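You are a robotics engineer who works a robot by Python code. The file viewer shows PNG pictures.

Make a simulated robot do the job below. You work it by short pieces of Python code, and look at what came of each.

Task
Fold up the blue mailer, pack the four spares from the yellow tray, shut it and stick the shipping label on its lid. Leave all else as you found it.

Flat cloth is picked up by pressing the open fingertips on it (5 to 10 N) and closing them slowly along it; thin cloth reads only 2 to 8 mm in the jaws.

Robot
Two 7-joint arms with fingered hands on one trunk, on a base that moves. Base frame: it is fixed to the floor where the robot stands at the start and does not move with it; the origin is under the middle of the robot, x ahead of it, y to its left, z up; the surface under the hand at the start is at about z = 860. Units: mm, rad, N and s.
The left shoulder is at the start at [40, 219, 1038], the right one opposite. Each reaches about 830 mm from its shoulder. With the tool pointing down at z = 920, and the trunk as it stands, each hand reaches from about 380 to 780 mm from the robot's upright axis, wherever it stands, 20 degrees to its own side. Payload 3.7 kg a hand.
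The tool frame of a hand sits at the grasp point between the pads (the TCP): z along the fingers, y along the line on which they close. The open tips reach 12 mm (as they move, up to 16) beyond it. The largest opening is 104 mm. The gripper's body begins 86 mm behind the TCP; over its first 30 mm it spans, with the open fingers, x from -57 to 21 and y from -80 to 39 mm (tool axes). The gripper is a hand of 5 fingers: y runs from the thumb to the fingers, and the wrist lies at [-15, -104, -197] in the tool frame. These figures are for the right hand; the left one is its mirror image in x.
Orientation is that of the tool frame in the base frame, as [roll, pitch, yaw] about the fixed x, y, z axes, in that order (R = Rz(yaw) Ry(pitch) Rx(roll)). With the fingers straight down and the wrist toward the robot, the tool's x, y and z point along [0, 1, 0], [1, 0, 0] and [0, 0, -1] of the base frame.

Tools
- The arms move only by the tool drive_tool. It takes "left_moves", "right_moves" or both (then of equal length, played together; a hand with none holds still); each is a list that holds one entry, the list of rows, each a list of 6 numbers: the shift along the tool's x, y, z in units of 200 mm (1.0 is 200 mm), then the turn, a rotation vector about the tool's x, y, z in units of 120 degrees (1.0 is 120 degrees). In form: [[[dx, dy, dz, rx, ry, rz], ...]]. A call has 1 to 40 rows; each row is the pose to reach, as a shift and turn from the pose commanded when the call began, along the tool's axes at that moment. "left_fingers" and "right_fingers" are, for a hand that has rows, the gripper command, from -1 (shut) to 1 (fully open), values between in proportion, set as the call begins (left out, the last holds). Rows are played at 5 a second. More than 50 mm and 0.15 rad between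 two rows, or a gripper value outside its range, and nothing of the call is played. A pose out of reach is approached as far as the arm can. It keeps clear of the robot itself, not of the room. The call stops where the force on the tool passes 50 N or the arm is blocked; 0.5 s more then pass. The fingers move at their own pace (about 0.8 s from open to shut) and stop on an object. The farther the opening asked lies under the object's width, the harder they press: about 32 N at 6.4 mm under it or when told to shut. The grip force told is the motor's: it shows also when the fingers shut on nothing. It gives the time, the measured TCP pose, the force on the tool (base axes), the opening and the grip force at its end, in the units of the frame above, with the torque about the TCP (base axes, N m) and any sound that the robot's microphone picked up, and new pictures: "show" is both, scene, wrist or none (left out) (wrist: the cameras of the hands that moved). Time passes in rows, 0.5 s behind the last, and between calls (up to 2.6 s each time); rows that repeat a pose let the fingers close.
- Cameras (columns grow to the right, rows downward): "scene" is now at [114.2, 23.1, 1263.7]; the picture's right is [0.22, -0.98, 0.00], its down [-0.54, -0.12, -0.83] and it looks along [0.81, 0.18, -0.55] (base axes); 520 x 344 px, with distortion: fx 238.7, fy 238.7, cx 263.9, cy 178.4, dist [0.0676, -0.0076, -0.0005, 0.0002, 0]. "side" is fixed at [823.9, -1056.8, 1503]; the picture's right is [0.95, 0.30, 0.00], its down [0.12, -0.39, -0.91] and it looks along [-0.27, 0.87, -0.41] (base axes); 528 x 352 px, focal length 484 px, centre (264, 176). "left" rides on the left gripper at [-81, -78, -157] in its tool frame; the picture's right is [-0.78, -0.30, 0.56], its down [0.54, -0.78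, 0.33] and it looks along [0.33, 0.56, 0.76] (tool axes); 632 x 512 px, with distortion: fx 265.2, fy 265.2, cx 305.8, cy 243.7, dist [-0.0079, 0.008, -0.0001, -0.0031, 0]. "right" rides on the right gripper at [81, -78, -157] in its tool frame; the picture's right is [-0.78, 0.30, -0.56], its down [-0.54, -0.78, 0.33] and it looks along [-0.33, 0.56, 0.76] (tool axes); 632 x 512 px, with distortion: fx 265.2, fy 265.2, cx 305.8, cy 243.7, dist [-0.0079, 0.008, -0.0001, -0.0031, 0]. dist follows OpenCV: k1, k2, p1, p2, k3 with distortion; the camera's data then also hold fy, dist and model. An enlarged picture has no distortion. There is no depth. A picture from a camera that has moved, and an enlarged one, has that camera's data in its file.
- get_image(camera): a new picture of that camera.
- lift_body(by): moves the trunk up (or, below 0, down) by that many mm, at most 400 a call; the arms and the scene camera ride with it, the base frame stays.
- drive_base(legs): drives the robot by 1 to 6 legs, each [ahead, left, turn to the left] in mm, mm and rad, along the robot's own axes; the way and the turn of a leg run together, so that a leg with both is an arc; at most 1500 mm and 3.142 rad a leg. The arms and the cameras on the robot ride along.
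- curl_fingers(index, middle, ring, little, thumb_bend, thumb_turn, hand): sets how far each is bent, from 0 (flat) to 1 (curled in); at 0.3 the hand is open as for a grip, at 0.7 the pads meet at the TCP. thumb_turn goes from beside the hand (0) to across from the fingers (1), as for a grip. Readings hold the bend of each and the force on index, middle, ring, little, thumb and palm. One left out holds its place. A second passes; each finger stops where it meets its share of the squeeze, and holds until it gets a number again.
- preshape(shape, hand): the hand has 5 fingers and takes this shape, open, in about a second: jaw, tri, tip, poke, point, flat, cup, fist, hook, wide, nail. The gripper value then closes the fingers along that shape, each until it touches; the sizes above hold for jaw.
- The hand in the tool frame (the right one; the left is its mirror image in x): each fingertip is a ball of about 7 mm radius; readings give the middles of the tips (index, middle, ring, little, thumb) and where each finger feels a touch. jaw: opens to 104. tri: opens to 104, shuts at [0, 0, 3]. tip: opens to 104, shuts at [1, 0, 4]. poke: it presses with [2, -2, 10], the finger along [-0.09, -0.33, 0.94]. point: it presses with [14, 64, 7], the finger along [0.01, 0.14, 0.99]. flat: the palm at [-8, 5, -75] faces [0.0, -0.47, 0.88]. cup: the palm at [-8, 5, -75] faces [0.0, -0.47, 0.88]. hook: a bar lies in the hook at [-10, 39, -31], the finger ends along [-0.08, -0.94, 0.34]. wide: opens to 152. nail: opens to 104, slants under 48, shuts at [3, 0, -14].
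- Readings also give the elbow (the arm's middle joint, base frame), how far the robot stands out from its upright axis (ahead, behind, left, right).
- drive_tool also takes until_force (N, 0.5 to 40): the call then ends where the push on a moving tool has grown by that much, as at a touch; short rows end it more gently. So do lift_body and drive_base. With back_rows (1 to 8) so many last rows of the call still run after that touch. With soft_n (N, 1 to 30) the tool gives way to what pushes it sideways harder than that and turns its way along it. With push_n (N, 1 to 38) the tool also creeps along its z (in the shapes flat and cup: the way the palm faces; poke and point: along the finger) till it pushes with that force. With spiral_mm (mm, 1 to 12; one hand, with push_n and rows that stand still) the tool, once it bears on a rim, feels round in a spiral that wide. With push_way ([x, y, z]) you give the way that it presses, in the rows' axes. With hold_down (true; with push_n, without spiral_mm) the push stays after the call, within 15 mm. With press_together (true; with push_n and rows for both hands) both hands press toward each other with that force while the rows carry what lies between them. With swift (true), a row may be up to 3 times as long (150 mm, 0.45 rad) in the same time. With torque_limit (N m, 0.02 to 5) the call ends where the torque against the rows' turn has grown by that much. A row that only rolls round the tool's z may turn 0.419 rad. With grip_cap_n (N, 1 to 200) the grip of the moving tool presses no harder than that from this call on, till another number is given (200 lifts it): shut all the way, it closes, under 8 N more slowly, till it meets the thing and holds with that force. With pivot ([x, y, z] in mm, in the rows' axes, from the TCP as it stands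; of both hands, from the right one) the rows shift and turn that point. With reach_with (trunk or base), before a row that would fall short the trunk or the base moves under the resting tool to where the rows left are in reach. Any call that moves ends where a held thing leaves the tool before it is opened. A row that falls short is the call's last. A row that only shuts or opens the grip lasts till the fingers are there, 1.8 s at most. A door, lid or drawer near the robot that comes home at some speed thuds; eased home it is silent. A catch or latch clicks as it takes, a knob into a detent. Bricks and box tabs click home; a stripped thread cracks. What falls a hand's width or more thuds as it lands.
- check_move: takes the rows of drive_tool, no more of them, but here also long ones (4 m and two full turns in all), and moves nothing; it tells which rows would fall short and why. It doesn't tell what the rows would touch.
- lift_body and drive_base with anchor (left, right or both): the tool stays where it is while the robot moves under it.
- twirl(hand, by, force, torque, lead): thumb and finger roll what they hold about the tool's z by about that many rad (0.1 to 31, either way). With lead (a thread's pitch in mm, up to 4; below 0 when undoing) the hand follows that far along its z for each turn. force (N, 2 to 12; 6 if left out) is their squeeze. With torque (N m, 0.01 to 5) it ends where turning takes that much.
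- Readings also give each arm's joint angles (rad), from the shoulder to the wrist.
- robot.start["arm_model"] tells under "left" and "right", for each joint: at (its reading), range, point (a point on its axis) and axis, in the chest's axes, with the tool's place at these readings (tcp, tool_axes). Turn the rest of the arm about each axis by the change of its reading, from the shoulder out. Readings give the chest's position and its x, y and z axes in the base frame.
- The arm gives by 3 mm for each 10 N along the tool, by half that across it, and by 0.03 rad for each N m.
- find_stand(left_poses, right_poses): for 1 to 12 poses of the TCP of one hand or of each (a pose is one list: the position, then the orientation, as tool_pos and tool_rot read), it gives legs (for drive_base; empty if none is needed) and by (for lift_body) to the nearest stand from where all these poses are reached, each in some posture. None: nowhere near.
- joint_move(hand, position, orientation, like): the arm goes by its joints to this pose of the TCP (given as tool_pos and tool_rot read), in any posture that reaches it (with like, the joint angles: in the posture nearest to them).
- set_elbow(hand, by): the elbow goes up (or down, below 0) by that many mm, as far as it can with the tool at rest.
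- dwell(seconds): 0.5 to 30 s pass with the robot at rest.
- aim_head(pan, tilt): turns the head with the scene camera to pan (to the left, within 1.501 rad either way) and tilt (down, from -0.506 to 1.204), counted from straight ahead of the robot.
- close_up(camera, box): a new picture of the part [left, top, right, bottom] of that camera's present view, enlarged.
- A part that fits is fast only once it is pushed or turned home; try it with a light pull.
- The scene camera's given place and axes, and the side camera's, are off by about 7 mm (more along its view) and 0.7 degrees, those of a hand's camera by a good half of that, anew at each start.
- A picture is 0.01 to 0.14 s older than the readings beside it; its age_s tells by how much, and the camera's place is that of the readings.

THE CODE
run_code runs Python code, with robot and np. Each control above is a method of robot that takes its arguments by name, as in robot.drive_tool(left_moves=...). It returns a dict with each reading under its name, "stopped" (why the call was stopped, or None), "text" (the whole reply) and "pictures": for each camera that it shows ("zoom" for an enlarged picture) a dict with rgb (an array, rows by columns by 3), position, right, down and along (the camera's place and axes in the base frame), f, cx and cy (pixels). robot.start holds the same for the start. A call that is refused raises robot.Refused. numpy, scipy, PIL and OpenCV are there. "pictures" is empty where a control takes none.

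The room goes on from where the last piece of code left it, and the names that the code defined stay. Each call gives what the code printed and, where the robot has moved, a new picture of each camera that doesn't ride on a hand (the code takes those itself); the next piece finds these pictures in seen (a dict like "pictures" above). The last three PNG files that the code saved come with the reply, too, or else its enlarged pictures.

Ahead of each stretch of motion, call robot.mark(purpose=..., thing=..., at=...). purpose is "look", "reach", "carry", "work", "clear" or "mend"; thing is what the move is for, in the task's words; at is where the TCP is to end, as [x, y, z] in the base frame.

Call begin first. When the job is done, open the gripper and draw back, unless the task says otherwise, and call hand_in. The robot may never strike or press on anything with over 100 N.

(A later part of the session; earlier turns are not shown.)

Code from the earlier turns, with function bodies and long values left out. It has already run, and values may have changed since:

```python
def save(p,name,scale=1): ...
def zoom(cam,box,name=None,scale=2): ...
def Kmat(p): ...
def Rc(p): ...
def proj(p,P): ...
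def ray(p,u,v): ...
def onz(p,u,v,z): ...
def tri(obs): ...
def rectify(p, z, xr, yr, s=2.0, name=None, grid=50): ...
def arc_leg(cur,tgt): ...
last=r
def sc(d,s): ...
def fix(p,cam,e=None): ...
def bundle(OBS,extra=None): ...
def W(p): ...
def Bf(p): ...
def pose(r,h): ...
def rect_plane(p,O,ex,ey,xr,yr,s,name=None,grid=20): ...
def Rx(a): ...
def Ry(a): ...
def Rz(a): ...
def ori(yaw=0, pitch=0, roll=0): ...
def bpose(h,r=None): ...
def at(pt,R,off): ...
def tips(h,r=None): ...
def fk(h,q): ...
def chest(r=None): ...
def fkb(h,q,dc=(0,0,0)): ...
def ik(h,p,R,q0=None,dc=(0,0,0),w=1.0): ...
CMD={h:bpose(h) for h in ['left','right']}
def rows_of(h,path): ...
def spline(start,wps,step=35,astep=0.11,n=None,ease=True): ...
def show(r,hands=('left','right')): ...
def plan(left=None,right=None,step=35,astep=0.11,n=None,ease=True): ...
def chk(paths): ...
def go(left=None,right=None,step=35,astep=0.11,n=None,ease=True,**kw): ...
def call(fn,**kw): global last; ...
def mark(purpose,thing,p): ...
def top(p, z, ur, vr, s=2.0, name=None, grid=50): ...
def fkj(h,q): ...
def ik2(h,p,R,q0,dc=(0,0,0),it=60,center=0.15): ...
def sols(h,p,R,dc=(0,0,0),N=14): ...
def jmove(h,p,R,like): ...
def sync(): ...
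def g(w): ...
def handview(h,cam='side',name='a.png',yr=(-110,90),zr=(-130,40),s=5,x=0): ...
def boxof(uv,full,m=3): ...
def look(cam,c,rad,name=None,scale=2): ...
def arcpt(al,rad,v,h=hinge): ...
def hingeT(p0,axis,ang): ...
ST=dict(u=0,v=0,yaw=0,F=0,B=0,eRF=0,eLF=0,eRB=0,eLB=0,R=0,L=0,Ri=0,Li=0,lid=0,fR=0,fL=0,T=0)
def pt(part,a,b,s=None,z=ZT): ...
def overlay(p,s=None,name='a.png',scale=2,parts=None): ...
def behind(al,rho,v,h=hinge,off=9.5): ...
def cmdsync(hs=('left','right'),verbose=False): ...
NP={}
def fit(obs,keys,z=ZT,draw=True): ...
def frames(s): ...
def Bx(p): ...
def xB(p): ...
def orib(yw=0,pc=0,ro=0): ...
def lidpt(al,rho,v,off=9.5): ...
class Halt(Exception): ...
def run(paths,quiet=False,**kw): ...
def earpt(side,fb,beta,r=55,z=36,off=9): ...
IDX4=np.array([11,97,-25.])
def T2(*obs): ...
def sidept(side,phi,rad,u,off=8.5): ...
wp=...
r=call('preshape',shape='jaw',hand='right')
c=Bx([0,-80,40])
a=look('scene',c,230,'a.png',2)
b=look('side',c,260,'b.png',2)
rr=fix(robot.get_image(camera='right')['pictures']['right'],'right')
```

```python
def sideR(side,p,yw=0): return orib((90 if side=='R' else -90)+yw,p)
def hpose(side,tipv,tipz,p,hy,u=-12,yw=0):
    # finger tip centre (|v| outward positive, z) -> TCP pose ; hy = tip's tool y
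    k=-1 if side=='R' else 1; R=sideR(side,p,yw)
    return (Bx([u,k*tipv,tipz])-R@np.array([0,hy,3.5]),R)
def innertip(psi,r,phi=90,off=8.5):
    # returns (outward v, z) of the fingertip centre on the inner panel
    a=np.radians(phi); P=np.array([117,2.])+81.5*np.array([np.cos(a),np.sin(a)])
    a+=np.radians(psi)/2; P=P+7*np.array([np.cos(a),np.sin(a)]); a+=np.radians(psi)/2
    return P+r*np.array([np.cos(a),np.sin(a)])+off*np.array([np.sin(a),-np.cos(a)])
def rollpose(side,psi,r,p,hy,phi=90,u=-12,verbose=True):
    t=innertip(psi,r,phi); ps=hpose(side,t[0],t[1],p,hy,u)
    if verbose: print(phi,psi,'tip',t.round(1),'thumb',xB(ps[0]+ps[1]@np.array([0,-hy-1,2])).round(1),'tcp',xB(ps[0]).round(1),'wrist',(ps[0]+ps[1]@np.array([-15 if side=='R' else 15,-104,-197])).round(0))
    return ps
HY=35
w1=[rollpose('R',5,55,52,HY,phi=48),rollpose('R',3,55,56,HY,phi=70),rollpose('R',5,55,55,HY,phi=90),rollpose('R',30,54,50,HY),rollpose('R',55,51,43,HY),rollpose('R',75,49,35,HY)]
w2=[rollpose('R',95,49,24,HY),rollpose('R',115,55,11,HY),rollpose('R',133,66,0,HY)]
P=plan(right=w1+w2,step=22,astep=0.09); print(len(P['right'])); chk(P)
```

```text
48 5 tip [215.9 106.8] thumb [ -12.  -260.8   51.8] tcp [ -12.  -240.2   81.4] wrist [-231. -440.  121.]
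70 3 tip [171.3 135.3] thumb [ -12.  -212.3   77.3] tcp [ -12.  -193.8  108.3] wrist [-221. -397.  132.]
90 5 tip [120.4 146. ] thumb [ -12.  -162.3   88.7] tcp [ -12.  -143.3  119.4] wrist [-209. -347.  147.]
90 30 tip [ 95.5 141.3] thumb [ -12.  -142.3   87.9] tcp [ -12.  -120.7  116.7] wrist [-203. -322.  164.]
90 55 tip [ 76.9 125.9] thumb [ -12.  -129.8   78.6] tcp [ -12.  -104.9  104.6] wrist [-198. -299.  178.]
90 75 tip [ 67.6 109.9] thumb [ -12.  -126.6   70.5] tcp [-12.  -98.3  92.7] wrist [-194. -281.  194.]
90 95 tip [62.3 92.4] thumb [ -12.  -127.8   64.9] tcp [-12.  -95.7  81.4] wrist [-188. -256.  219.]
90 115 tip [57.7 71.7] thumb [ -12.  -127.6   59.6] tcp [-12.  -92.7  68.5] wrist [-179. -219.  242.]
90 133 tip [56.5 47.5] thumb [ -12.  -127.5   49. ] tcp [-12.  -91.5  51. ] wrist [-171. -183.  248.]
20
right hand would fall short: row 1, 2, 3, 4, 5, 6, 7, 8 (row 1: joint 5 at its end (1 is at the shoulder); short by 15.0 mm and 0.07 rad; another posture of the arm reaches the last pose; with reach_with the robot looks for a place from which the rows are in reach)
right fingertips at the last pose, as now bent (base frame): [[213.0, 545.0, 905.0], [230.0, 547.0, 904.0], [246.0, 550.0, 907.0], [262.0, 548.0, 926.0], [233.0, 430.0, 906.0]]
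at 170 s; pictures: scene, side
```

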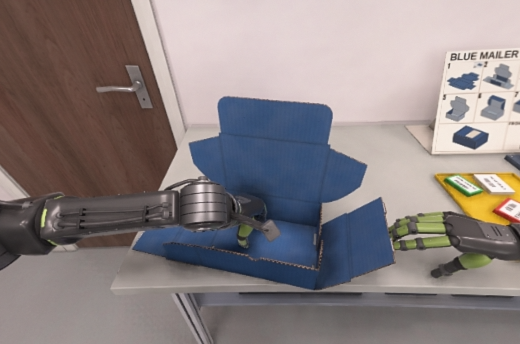

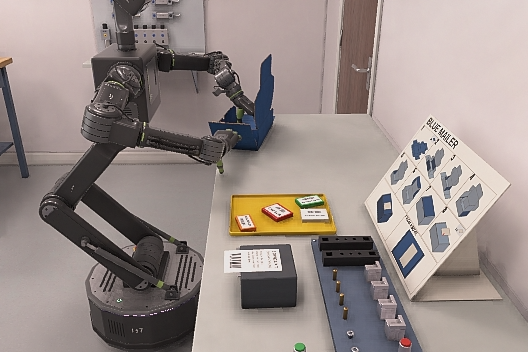

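```python
q0=np.array(last['right_joint angles'])
for p_ in (30,36,42,48,55):
  for yw in (0,-15,-25):
    out=[]
    for (psi,phi) in ((5,48),(3,70),(5,90),(30,90)):
        t=innertip(psi,55,phi); ps=hpose('R',t[0],t[1],p_,HY,-12,yw)
        q,e,el,mg=ik2('right',ps[0],ps[1],q0)
        out.append((round(e,1),round(mg,2),q[4].round(2),int(el[2])))
    print(p_,yw,out)
print(sols('right',*w1[0]))
print(sols('right',*w2[-1]))
```

```text
30 0 [(np.float64(0.0), np.float64(0.24), np.float64(2.63), 246), (np.float64(0.0), np.float64(0.43), np.float64(2.21), 161), (np.float64(0.0), np.float64(0.39), np.float64(2.01), 137), (np.float64(0.0), np.float64(0.38), np.float64(1.93), 134)]
30 -15 [(np.float64(0.0), np.float64(0.28), np.float64(2.59), 267), (np.float64(0.0), np.float64(0.21), np.float64(2.33), 262), (np.float64(0.0), np.float64(0.17), np.float64(1.81), 208), (np.float64(0.0), np.float64(0.16), np.float64(1.62), 196)]
30 -25 [(np.float64(0.0), np.float64(0.14), np.float64(2.32), 265), (np.float64(0.0), np.float64(0.07), np.float64(1.92), 281), (np.float64(1.6), np.float64(0.04), np.float64(1.34), 214), (np.float64(2.2), np.float64(0.04), np.float64(1.17), 198)]
36 0 [(np.float64(0.0), np.float64(0.06), np.float64(2.8), 245), (np.float64(0.0), np.float64(0.45), np.float64(2.21), 123), (np.float64(0.0), np.float64(0.4), np.float64(2.02), 102), (np.float64(0.0), np.float64(0.39), np.float64(1.95), 101)]
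36 -15 [(np.float64(0.0), np.float64(0.07), np.float64(2.79), 257), (np.float64(0.0), np.float64(0.21), np.float64(2.66), 263), (np.float64(0.0), np.float64(0.17), np.float64(1.93), 201), (np.float64(0.0), np.float64(0.16), np.float64(1.72), 196)]
36 -25 [(np.float64(0.0), np.float64(0.16), np.float64(2.5), 238), (np.float64(0.0), np.float64(0.08), np.float64(2.23), 265), (np.float64(2.2), np.float64(0.04), np.float64(1.29), 217), (np.float64(3.3), np.float64(0.04), np.float64(1.05), 200)]
42 0 [(np.float64(0.0), np.float64(0.56), np.float64(2.11), 36), (np.float64(0.0), np.float64(0.47), np.float64(2.09), 54), (np.float64(0.0), np.float64(0.42), np.float64(2.02), 64), (np.float64(0.0), np.float64(0.41), np.float64(1.96), 65)]
42 -15 [(np.float64(0.0), np.float64(0.04), np.float64(2.82), 222), (np.float64(0.0), np.float64(0.04), np.float64(2.82), 239), (np.float64(0.0), np.float64(0.18), np.float64(1.84), 114), (np.float64(0.0), np.float64(0.17), np.float64(1.81), 159)]
42 -25 [(np.float64(0.0), np.float64(0.14), np.float64(2.5), 191), (np.float64(0.0), np.float64(0.09), np.float64(2.56), 234), (np.float64(0.5), np.float64(0.04), np.float64(2.6), 269), (np.float64(1.7), np.float64(0.04), np.float64(2.59), 277)]
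48 0 [(np.float64(0.0), np.float64(0.58), np.float64(2.13), 16), (np.float64(0.0), np.float64(0.5), np.float64(2.07), 19), (np.float64(0.0), np.float64(0.44), np.float64(2.0), 25), (np.float64(0.0), np.float64(0.43), np.float64(1.95), 25)]
48 -15 [(np.float64(0.0), np.float64(0.38), np.float64(1.96), -1), (np.float64(0.0), np.float64(0.27), np.float64(1.88), 9), (np.float64(0.0), np.float64(0.21), np.float64(1.79), 42), (np.float64(0.0), np.float64(0.2), np.float64(1.76), 73)]
48 -25 [(np.float64(0.0), np.float64(0.04), np.float64(2.82), 185), (np.float64(4.3), np.float64(0.04), np.float64(2.82), 208), (np.float64(0.1), np.float64(0.06), np.float64(1.8), 227), (np.float64(0.0), np.float64(0.05), np.float64(2.29), 233)]
55 0 [(np.float64(0.0), np.float64(0.54), np.float64(2.17), -2), (np.float64(0.0), np.float64(0.54), np.float64(2.1), -2), (np.float64(0.0), np.float64(0.47), np.float64(2.02), -2), (np.float64(0.0), np.float64(0.46), np.float64(1.97), -2)]
55 -15 [(np.float64(0.0), np.float64(0.42), np.float64(2.02), -18), (np.float64(0.0), np.float64(0.31), np.float64(1.93), -13), (np.float64(0.0), np.float64(0.24), np.float64(1.83), 0), (np.float64(0.0), np.float64(0.23), np.float64(1.78), 9)]
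55 -25 [(np.float64(0.0), np.float64(0.28), np.float64(1.9), -24), (np.float64(0.0), np.float64(0.17), np.float64(1.79), -12), (np.float64(0.0), np.float64(0.1), np.float64(1.66), 46), (np.float64(0.0), np.float64(0.09), np.float64(1.76), 178)]
[(array([ 0.4,  1.5, -0.8,  1.9,  0. ,  1. ,  1.2]), array([-490.9, -528.7,  223.3]), np.float64(0.6243233131105506)), (array([ 0. ,  0.6,  0.3,  1.9,  2.1, -1.5, -1.1]), array([-496.9, -401.6,    3. ]), np.float64(0.5438741623814971)), (array([-0.8,  1.9,  0.1,  1.9,  0.5,  1.1,  0.7]), array([-440.5, -518. ,  310.2]), np.float64(0.3805993109655942)), (array([-0.8,  1.9,  0. ,  1.9, -2.6, -1.1, -2.5]), array([-424.8, -509.7,  329.3]), np.float64(0.2856770146305472))]
[(array([ 1.2,  0.8, -1.1,  2.1,  1.5, -1.2, -0.2]), array([-303.8, -435.3,  178.2]), np.float64(0.4483626146389863)), (array([-1. ,  2.4,  0.9,  2.1,  2. , -0.5, -0.4]), array([-299.6, -417.2,  369.9]), np.float64(0.10387133959907335)), (array([ 1.3,  0.9, -1.3,  2.1, -1.6,  1.1,  2.9]), array([-302. , -443.5,  213.8]), np.float64(0.05413246031026819)), (array([-0.9,  2.5,  0.7,  2.1, -0.8,  0.4,  2.5]), array([-300.8, -388.9,  412.2]), np.float64(0.040000000000000036))]
at 170 s; pictures: none, as the robot has not moved
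```

```python
w1=[rollpose('R',5,62,34,HY,phi=50),rollpose('R',3,62,35,HY,phi=70),rollpose('R',5,60,40,HY,phi=90),rollpose('R',30,55,44,HY),rollpose('R',55,51,43,HY),rollpose('R',75,49,35,HY)]
P=plan(right=w1+w2,step=22,astep=0.09); print(len(P['right'])); chk(P)
```

```text
50 5 tip [216.2 115.9] thumb [ -12.  -275.9   77.4] tcp [ -12.  -247.1   99.2] wrist [-227. -424.  204.]
70 3 tip [173.4 142. ] thumb [ -12.  -232.4  102.5] tcp [ -12.  -204.   124.8] wrist [-218. -384.  227.]
90 5 tip [119.9 151. ] thumb [ -12.  -175.3  106.5] tcp [ -12.  -149.   131.2] wrist [-207. -338.  215.]
90 30 tip [ 95.  142.1] thumb [ -12.  -147.2   93.9] tcp [ -12.  -122.7  120.3] wrist [-202. -318.  190.]
90 55 tip [ 76.9 125.9] thumb [ -12.  -129.8   78.6] tcp [ -12.  -104.9  104.6] wrist [-198. -299.  178.]
90 75 tip [ 67.6 109.9] thumb [ -12.  -126.6   70.5] tcp [-12.  -98.3  92.7] wrist [-194. -281.  194.]
20
every row is in reach
right fingertips at the last pose, as now bent (base frame): [[213.0, 545.0, 905.0], [230.0, 547.0, 904.0], [246.0, 550.0, 907.0], [262.0, 548.0, 926.0], [233.0, 430.0, 906.0]]
at 170 s; pictures: scene, side
```

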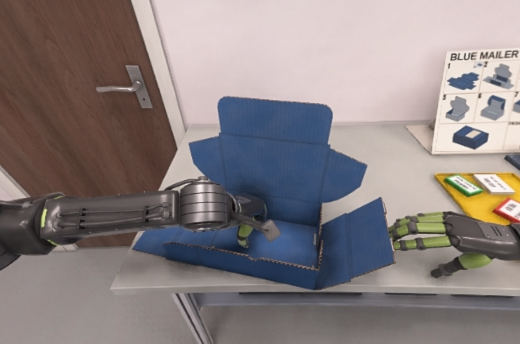

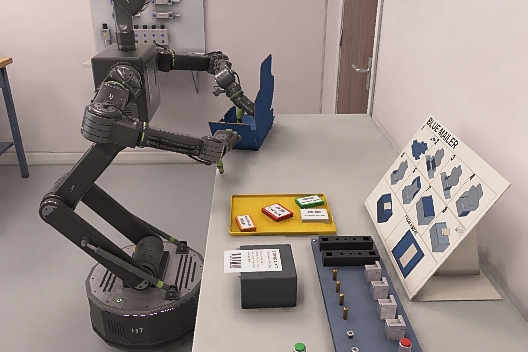

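```python
mark('work','blue mailer: right side wall',w1[-1][0])
r=go(right=w1,step=22,astep=0.09,right_fingers=g(56))
print([xB(t).round(1) for t in tips('right')], last['right_joint angles'])
c=Bx([0,-80,50])
a=look('scene',c,180,'a.png',2)
b=look('side',c,180,'b.png',2)
rr=fix(robot.get_image(camera='right')['pictures']['right'],'right'); save(rr,'c.png',1.5)
```

```text
t 173.1 stopped: None
right tcp [-163.8  -84.2   91.9] F [-0.4 -2.9  3.1] w 57.3 ff [0.1, 2.2, 0.1, 0.1, 1.8, 0.0] idx [-162.6  -53.   108.9] thb [-170.1 -112.3   67.1]
  > left_still pressing with: 26
  > left_touch: [[-9.9, 33.8, 11.6], [8.1, 30.1, 12.1], -, -, [-4.6, -29.7, 11.1]]
  > right_touch: [-, [-10.2, 34.4, 12.2], -, -, [-0.2, -32.1, 6.9]]
  > right joints allow a turn about the tool's z of: [0.175, -2.967]
[array([-18.4, -67.3, 108.9]), array([ -1.2, -66.7, 108.3]), array([ 15.8, -68.3, 112.2]), array([ 30.4, -75.1, 123.3]), array([ -12.3, -126.8,   67.1])] [0.955, 1.148, -1.084, 2.103, 2.206, -0.583, -0.949]
at 173 s; pictures: scene, side, a.png, b.png, c.png
```

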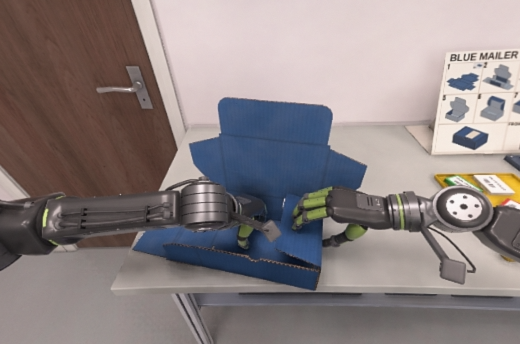

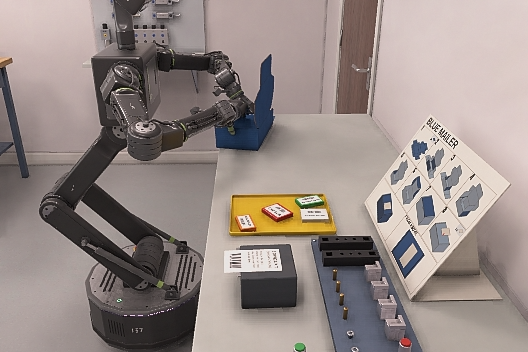

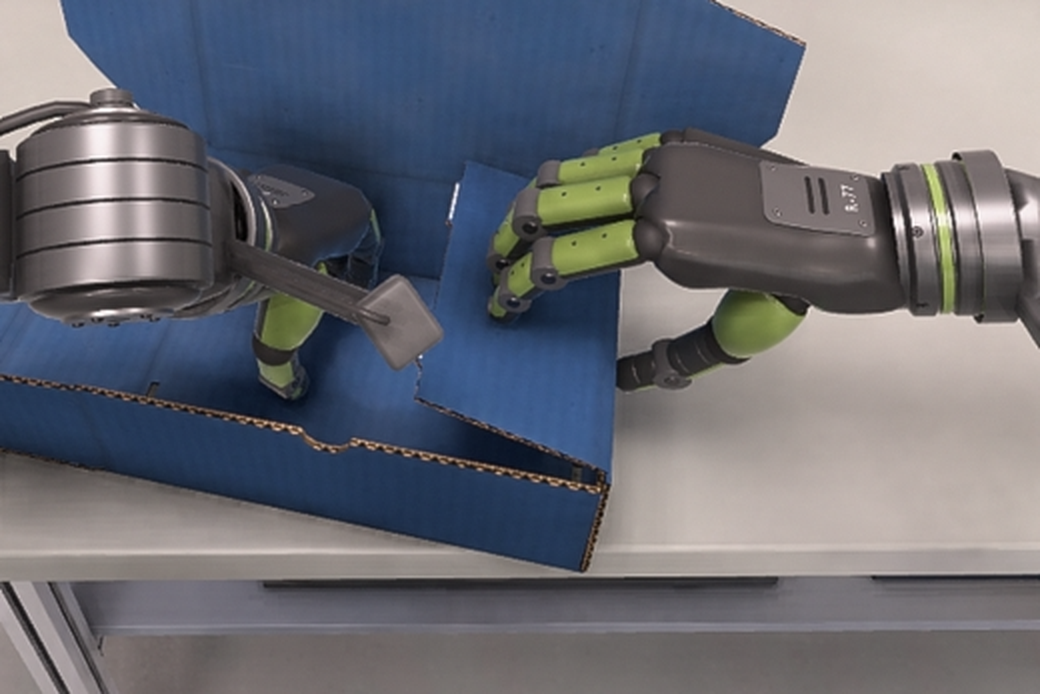

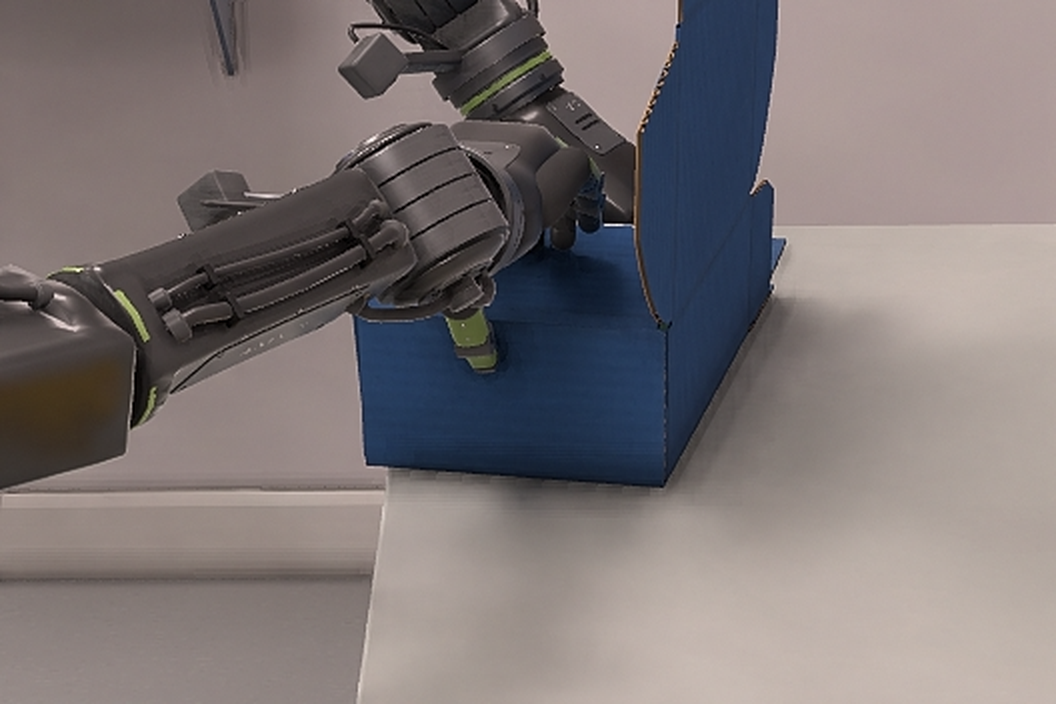

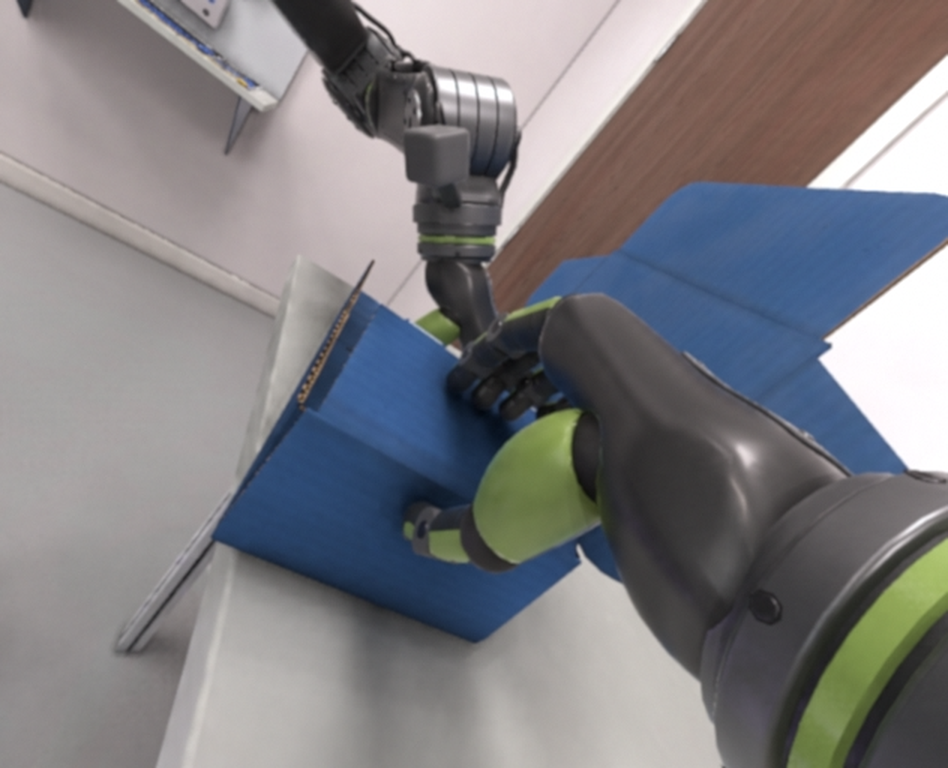

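```python
ST.update(R=90,Ri=70,eRF=90,eRB=90)
fit([(a,2,{'RiF':(416,398),'RiB':(468,161),'bRF':(584,571),'fwR':(605,488),'nR':(352,441),'nL':(303,430),'fR1':(777,137),'fR2':(806,45)}),(b,2,{'bRF':(366,464),'bRB':(664,487),'bwR':(667,328)}),(rr,1.5,{'RiF':(380,306),'bRF':(214,538),'bRB':(478,641),'fwR':(299,407),'lidR':(831,345)})],['u','v','yaw','R','Ri','F','B','z','lid'])
overlay(a,name='a.png'); overlay(b,name='b.png'); overlay(rr,name='c.png',scale=1.5)
```

```text
{'u': -130.0, 'v': 7.3, 'yaw': -12.8, 'R': 90.2, 'Ri': 75.5, 'F': 88.4, 'B': 89.4, 'z': -2.0, 'lid': -0.9} rms mm 1.46 max 4.8
at 173 s; pictures: a.png, b.png, c.png
```

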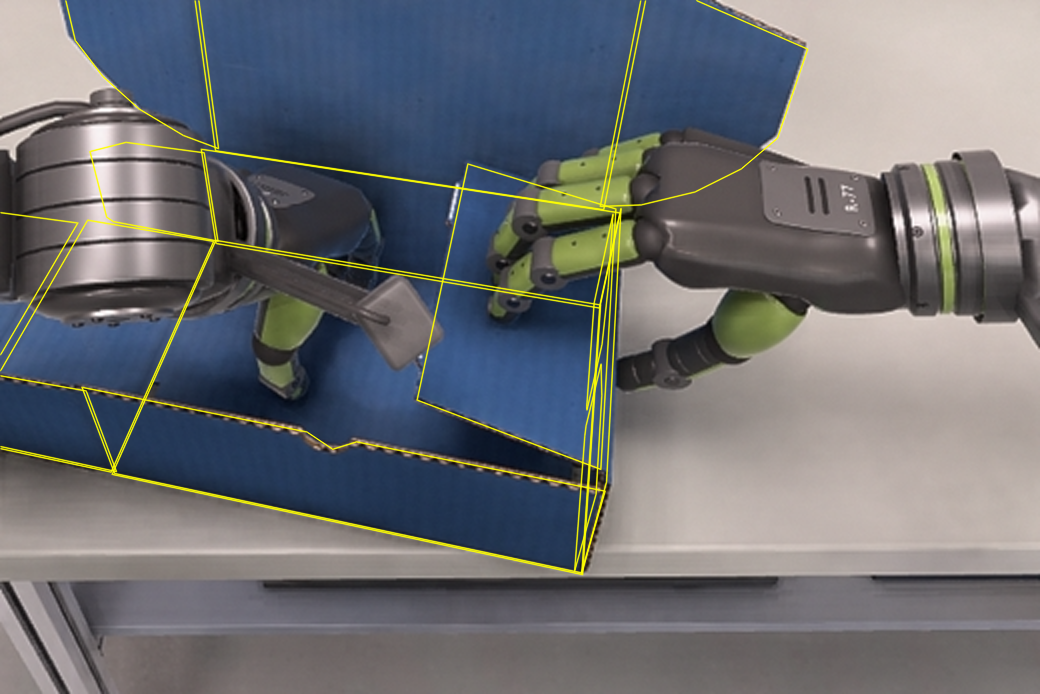

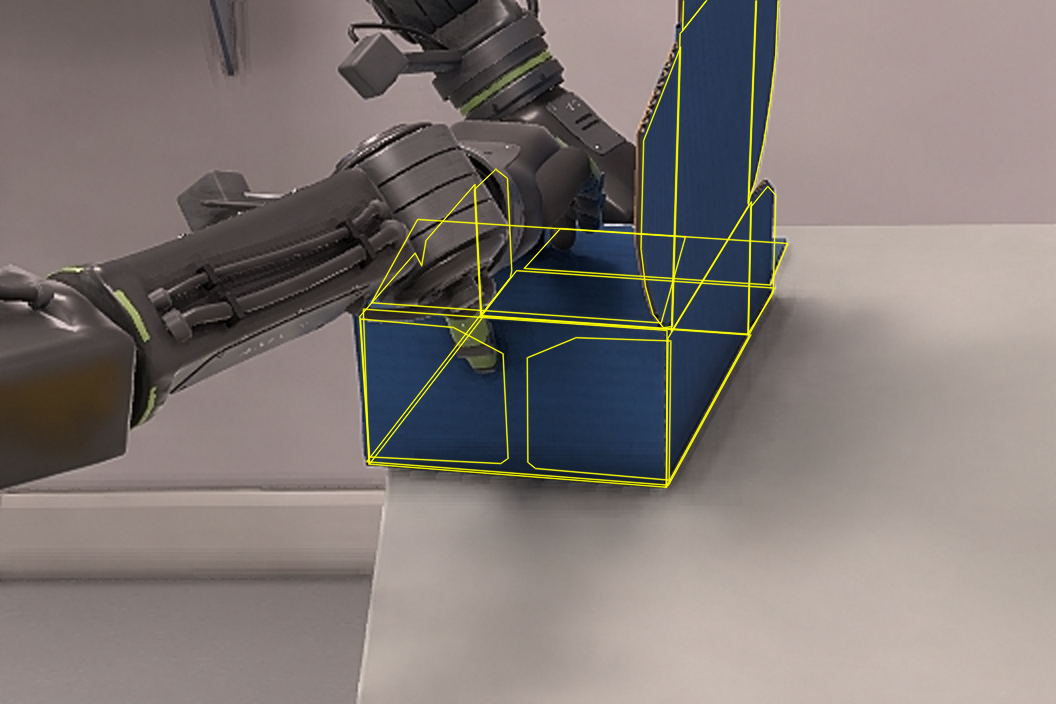

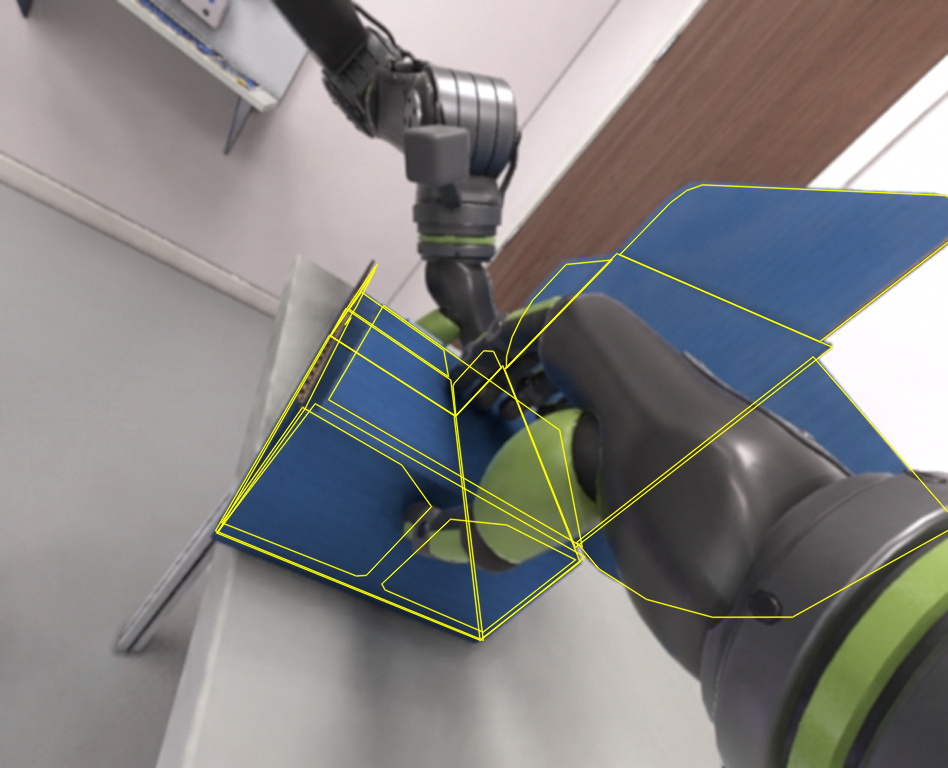

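```python
ST['z']=0
mark('work','blue mailer: right side wall',w2[-1][0])
r=go(right=w2,step=14,astep=0.08)
print([xB(t).round(1) for t in tips('right')], last['right_joint angles'])
c=Bx([0,-80,50])
a=look('scene',c,150,'a.png',2)
b=look('side',c,180,'b.png',2)
ll=fix(robot.get_image(camera='left')['pictures']['left'],'left'); save(ll,'c.png',1.5)
```

```text
t 175.3 stopped: None
right tcp [-161.6  -76.7   49.8] F [-0.  -0.4  4.3] w 56.5 ff [0.4, 1.6, 0.1, 0.0, 2.0, 0.1] idx [-159.7  -41.4   46. ] thb [-169.6 -112.    46.3]
  > left_still pressing with: 26
  > left_touch: [[-9.7, 32.9, 12.4], [8.5, 30.3, 11.0], -, -, [-4.5, -30.1, 11.1]]
  > right_touch: [[5.6, 30.8, 8.9], [-11.9, 33.6, 11.2], -, -, [-0.4, -30.1, 3.3]]
  > right joints allow a turn about the tool's z of: [2.793, -3.142]
[array([-18.1, -54.1,  46. ]), array([ -1.6, -53.5,  47.2]), array([ 16.1, -53. ,  49.2]), array([ 30.7, -52.2,  62.2]), array([ -12.2, -125.1,   46.3])] [1.422, 0.873, -1.414, 2.065, 1.632, -1.019, -0.204]
at 175 s; pictures: scene, side, a.png, b.png, c.png
```

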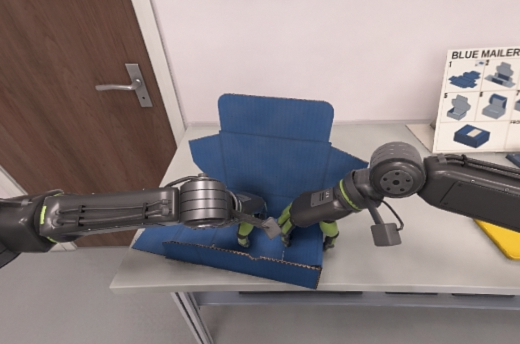

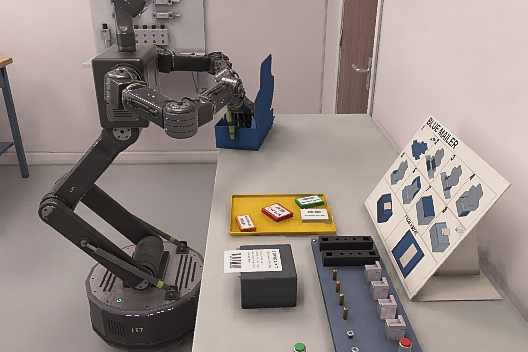

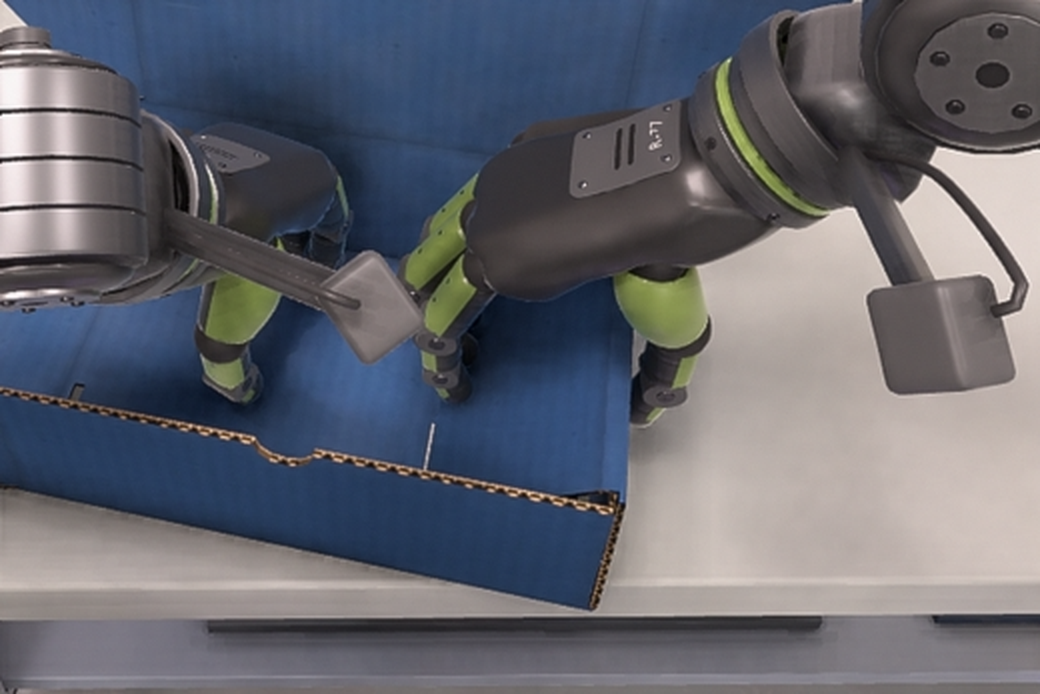

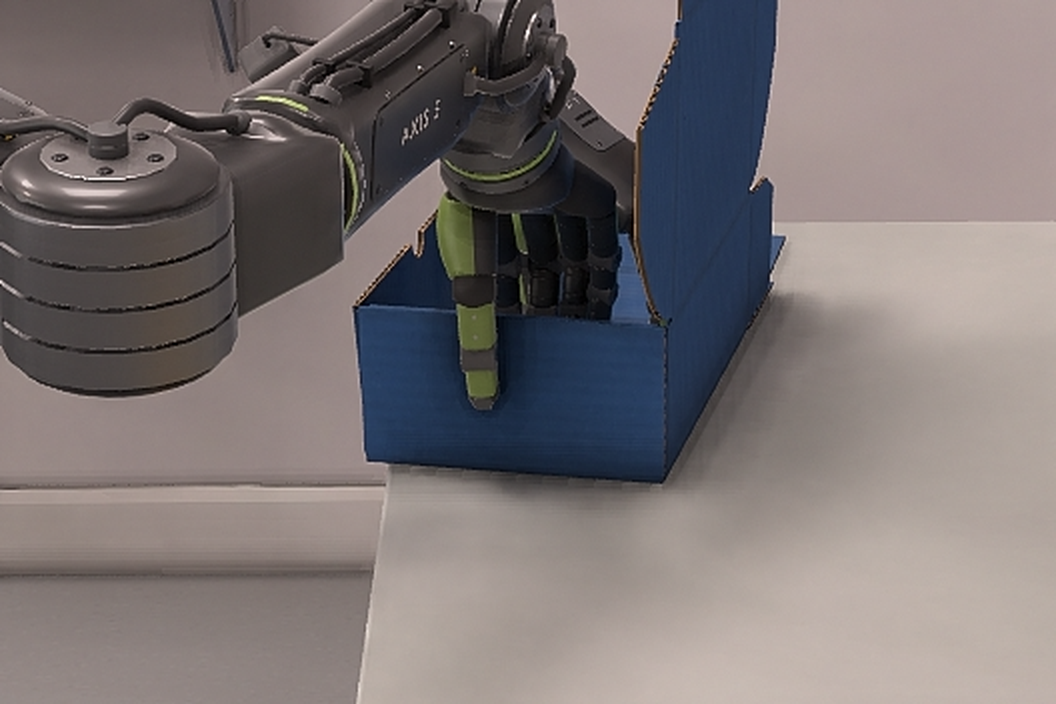

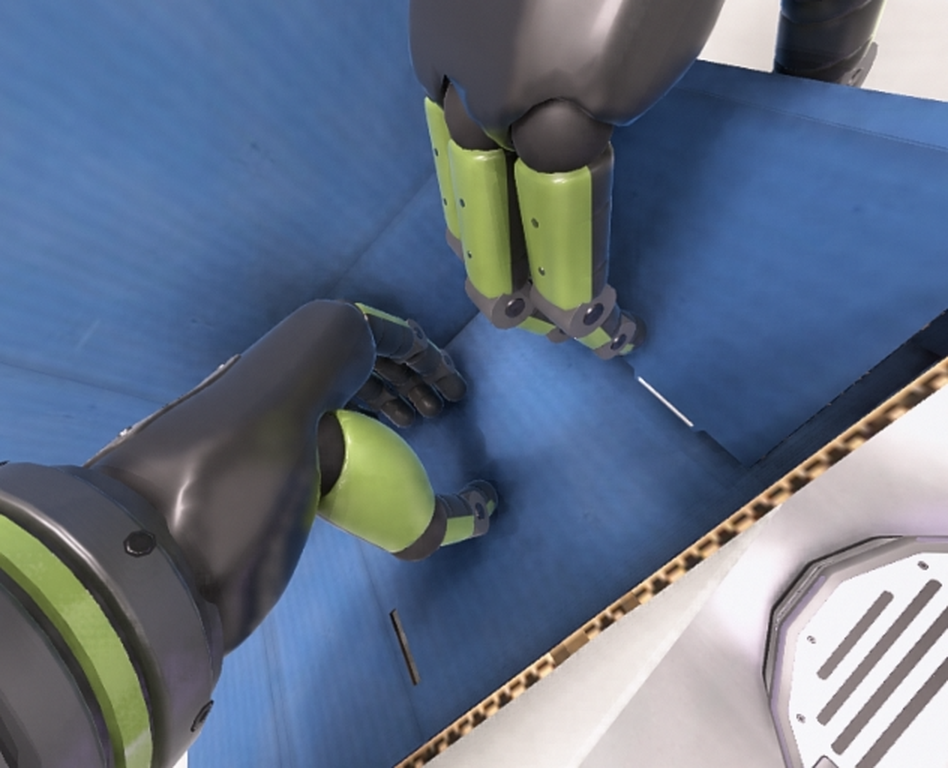

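```python
Rr=sideR('R',0)
tgt=(Bx([-12,-113.3,33]),Rr)
mark('work','blue mailer: right side wall tabs',tgt[0])
p0=CMD['right'][0]
path=[(p0+(tgt[0]-p0)*f,Rr) for f in (0.45,0.85,1,1,1)]
r=run({'right':path},right_fingers=-1,grip_cap_n=12)
print([xB(t).round(1) for t in tips('right')]); print([xB(t).round(1) for t in tips('left')])
c=Bx([0,-80,50])
a=look('scene',c,150,'a.png',2)
b=look('side',c,180,'b.png',2)
ll=look('left',Bx([0,-110,30]),90,'c.png',1.5)
```

```text
t 176.2 stopped: stopped in row 3 (right hand): the held thing left the tool; the commanded pose is now the measured one
right tcp [-165.8  -88.9   39.6] F [0.  1.8 0.1] w 42.6 ff [1.3, 0.4, 0.0, 0.0, 0.8, 0.0] idx [-165.   -57.7   35.6] thb [-171.5 -113.2   37.2]
  > left_still pressing with: 26
  > left_touch: [[-9.0, 33.4, 12.3], [9.0, 30.1, 11.0], -, -, [-3.9, -29.8, 10.8]]
  > right_touch: [[6.5, 24.3, 6.7], [-10.5, 25.4, 7.1], -, -, [-0.2, -17.9, 3.4]]
  > right joints allow a turn about the tool's z of: [2.793, -3.142]
  > stopped in row 3 (right hand): the held thing left the tool; the commanded pose is now the measured one
Traceback (most recent call last):
  File "code104", line 6, in <module>
    r=run({'right':path},right_fingers=-1,grip_cap_n=12)
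  File "code60", line 12, in run
    raise Halt(r['stopped'])
Halt: stopped in row 3 (right hand): the held thing left the tool; the commanded pose is now the measured one
at 176 s; pictures: scene, side
```

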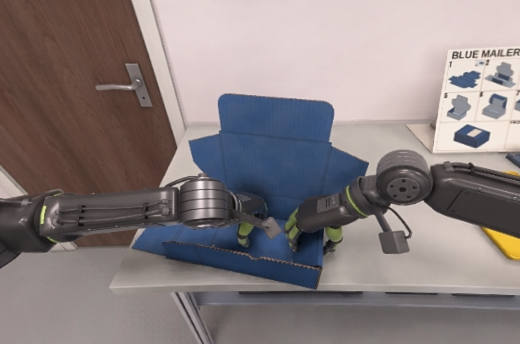

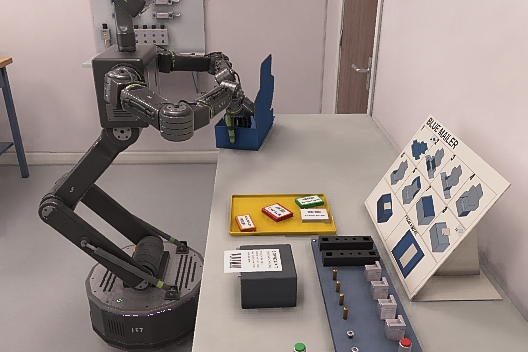

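```python
cmdsync(['right'],True)
r=robot.check_move(right_moves=[[[0,0,0,0,0,0]]]); print(r['text'])
c=Bx([0,-80,50])
a=look('scene',c,150,'a.png',2)
b=look('side',c,180,'b.png',2)
ll=look('left',Bx([0,-110,30]),90,'c.png',1.5)
print(seen['scene'].keys())
```

```text
right cmd [-167.1  -95.7   39.2] kept [-165.8  -88.9   39.6] meas [-165.8  -88.9   39.6] resid 12.0
every row is in reach
right fingertips at the last pose, as now bent (base frame): [[219.0, 493.0, 894.0], [236.0, 496.0, 895.0], [252.0, 504.0, 898.0], [267.0, 500.0, 910.0], [229.0, 457.0, 896.0]]
dict_keys(['position', 'right', 'down', 'along', 'f', 'cx', 'cy', 'fy', 'dist', 'model', 'age_s', 'rgb'])
at 178 s; pictures: scene, side, a.png, b.png, c.png
```

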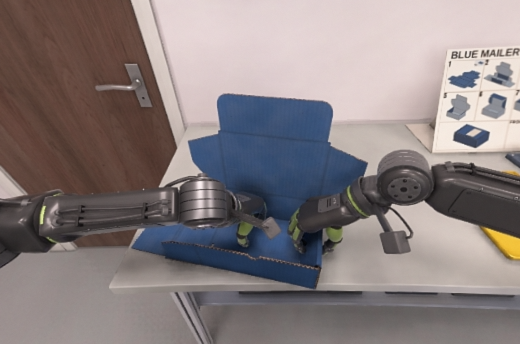

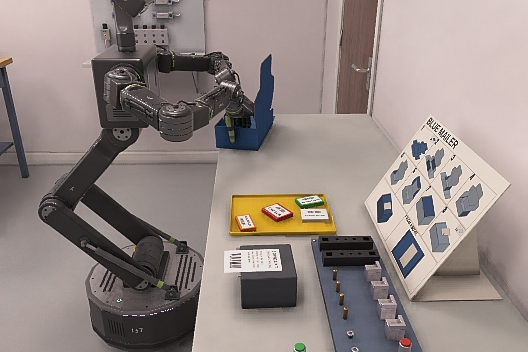

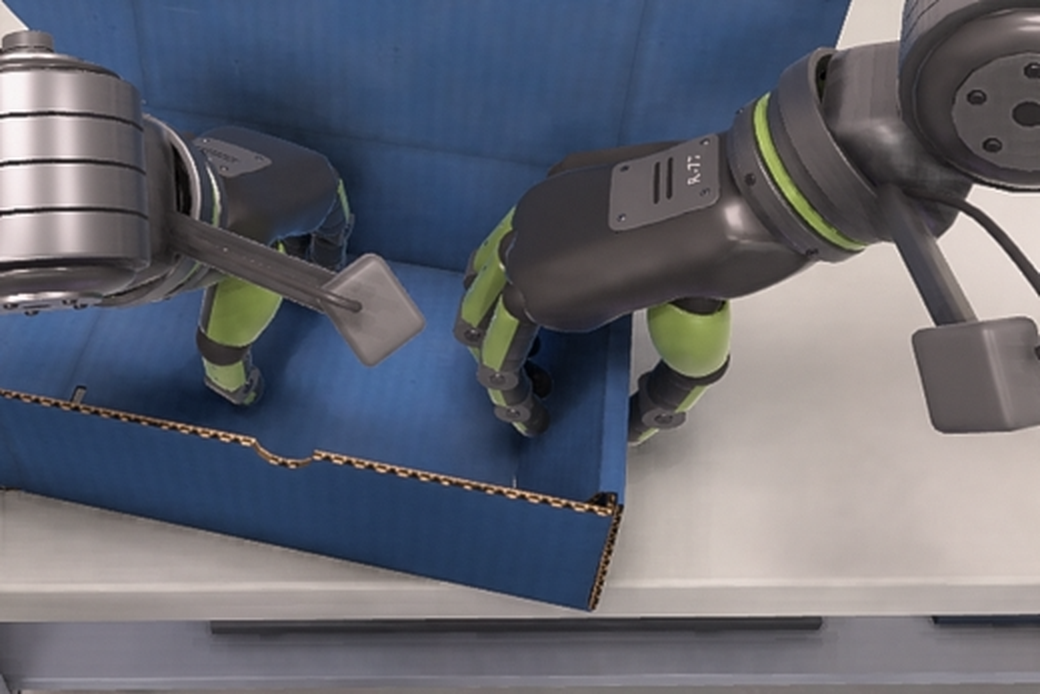

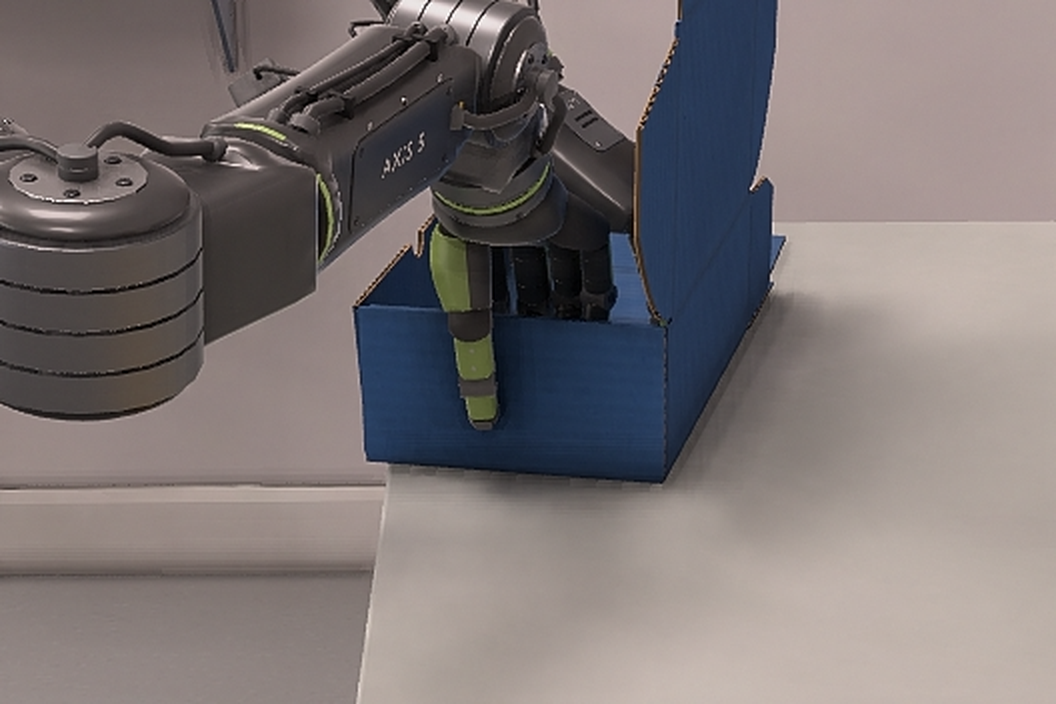

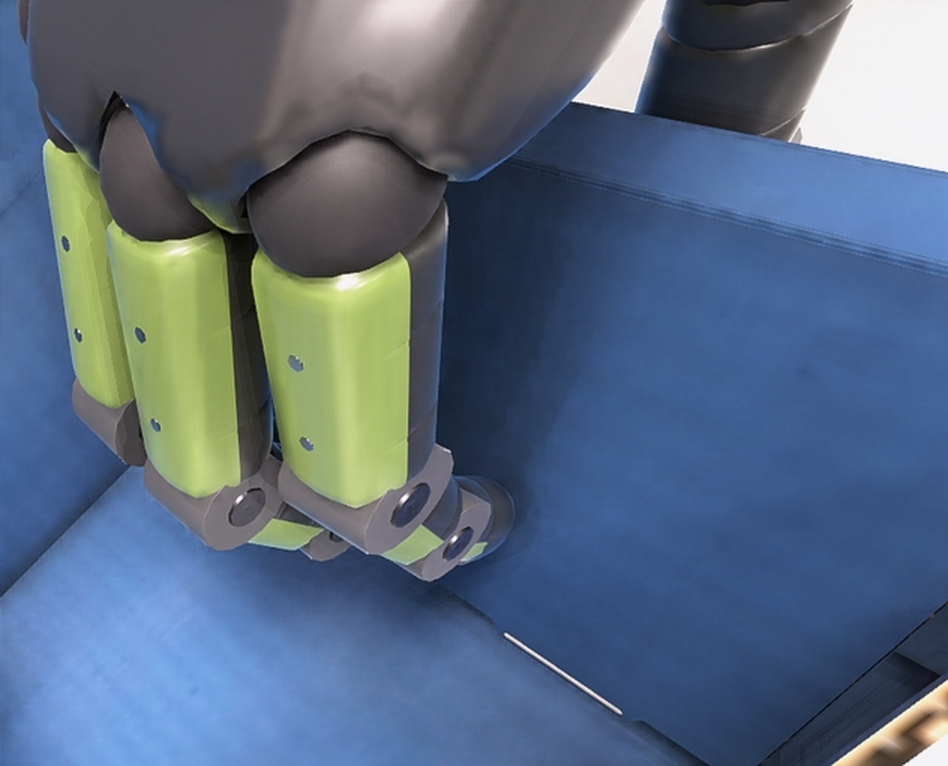

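```python
CMD['right']=bpose('right')
print([xB(Bf(np.array(x))).round(1) for x in [[219.0, 493.0, 894.0], [236.0, 496.0, 895.0], [252.0, 504.0, 898.0], [267.0, 500.0, 910.0], [229.0, 457.0, 896.0]]])
p0=CMD['right'][0]
tgt=(Bx([-12,-113.0,35]),Rr)
path=[(p0+(tgt[0]-p0)*f,Rr) for f in (0.4,0.8,1,1,1,1)]
try: r=run({'right':path},right_fingers=-1,grip_cap_n=25)
except Halt as e: print('halt')
print([xB(t).round(1) for t in tips('right')]); print([xB(t).round(1) for t in tips('left')])
c=Bx([0,-80,50])
a=look('scene',c,150,'a.png',2)
b=look('side',c,180,'b.png',2)
ll=look('left',Bx([0,-110,30]),90,'c.png',1.5)
```

```text
[array([-19.4, -84.4,  35. ]), array([ -2.2, -83.4,  36. ]), array([ 14.6, -77.4,  39. ]), array([ 29. , -83.1,  51. ]), array([ -13.8, -121.3,   37. ])]
t 179.0 stopped: None
right tcp [-166.5  -96.9   37.3] F [-1.9  3.   6.5] w 22.7 ff [13.2, 7.9, 1.4, 0.3, 19.1, 0.0] idx [-168.5  -77.3   33.3] thb [-170.9 -109.9   36.1]
  > left_mean force: [2.26, -1.4, 25.94]
  > left_still pressing with: 26
  > left_touch: [[-9.7, 34.0, 12.8], [8.6, 29.2, 10.8], -, -, [-3.7, -30.7, 11.2]]
  > right_mean force: [-2.29, 2.29, 6.32]
  > right_touch: [[6.3, 14.8, 5.4], [-11.1, 14.8, 5.3], [-27.8, 14.0, 0.9], -, [0.1, -9.0, 1.2]]
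  > right joints allow a turn about the tool's z of: [2.618, -3.142]
[array([-18.8, -91. ,  33.3]), array([ -1.6, -90.7,  34.5]), array([ 15.4, -90.7,  38.8]), array([ 30.7, -94.2,  49.7]), array([ -13.9, -123.4,   36.1])]
[array([42.7, 19.3, 11.7]), array([46.1, 36.2, 13. ]), array([51.4, 52.4, 15. ]), array([55.3, 66.5, 28.5]), array([-13.4,  39. ,  13.6])]
at 179 s; pictures: scene, side, a.png, b.png, c.png
```

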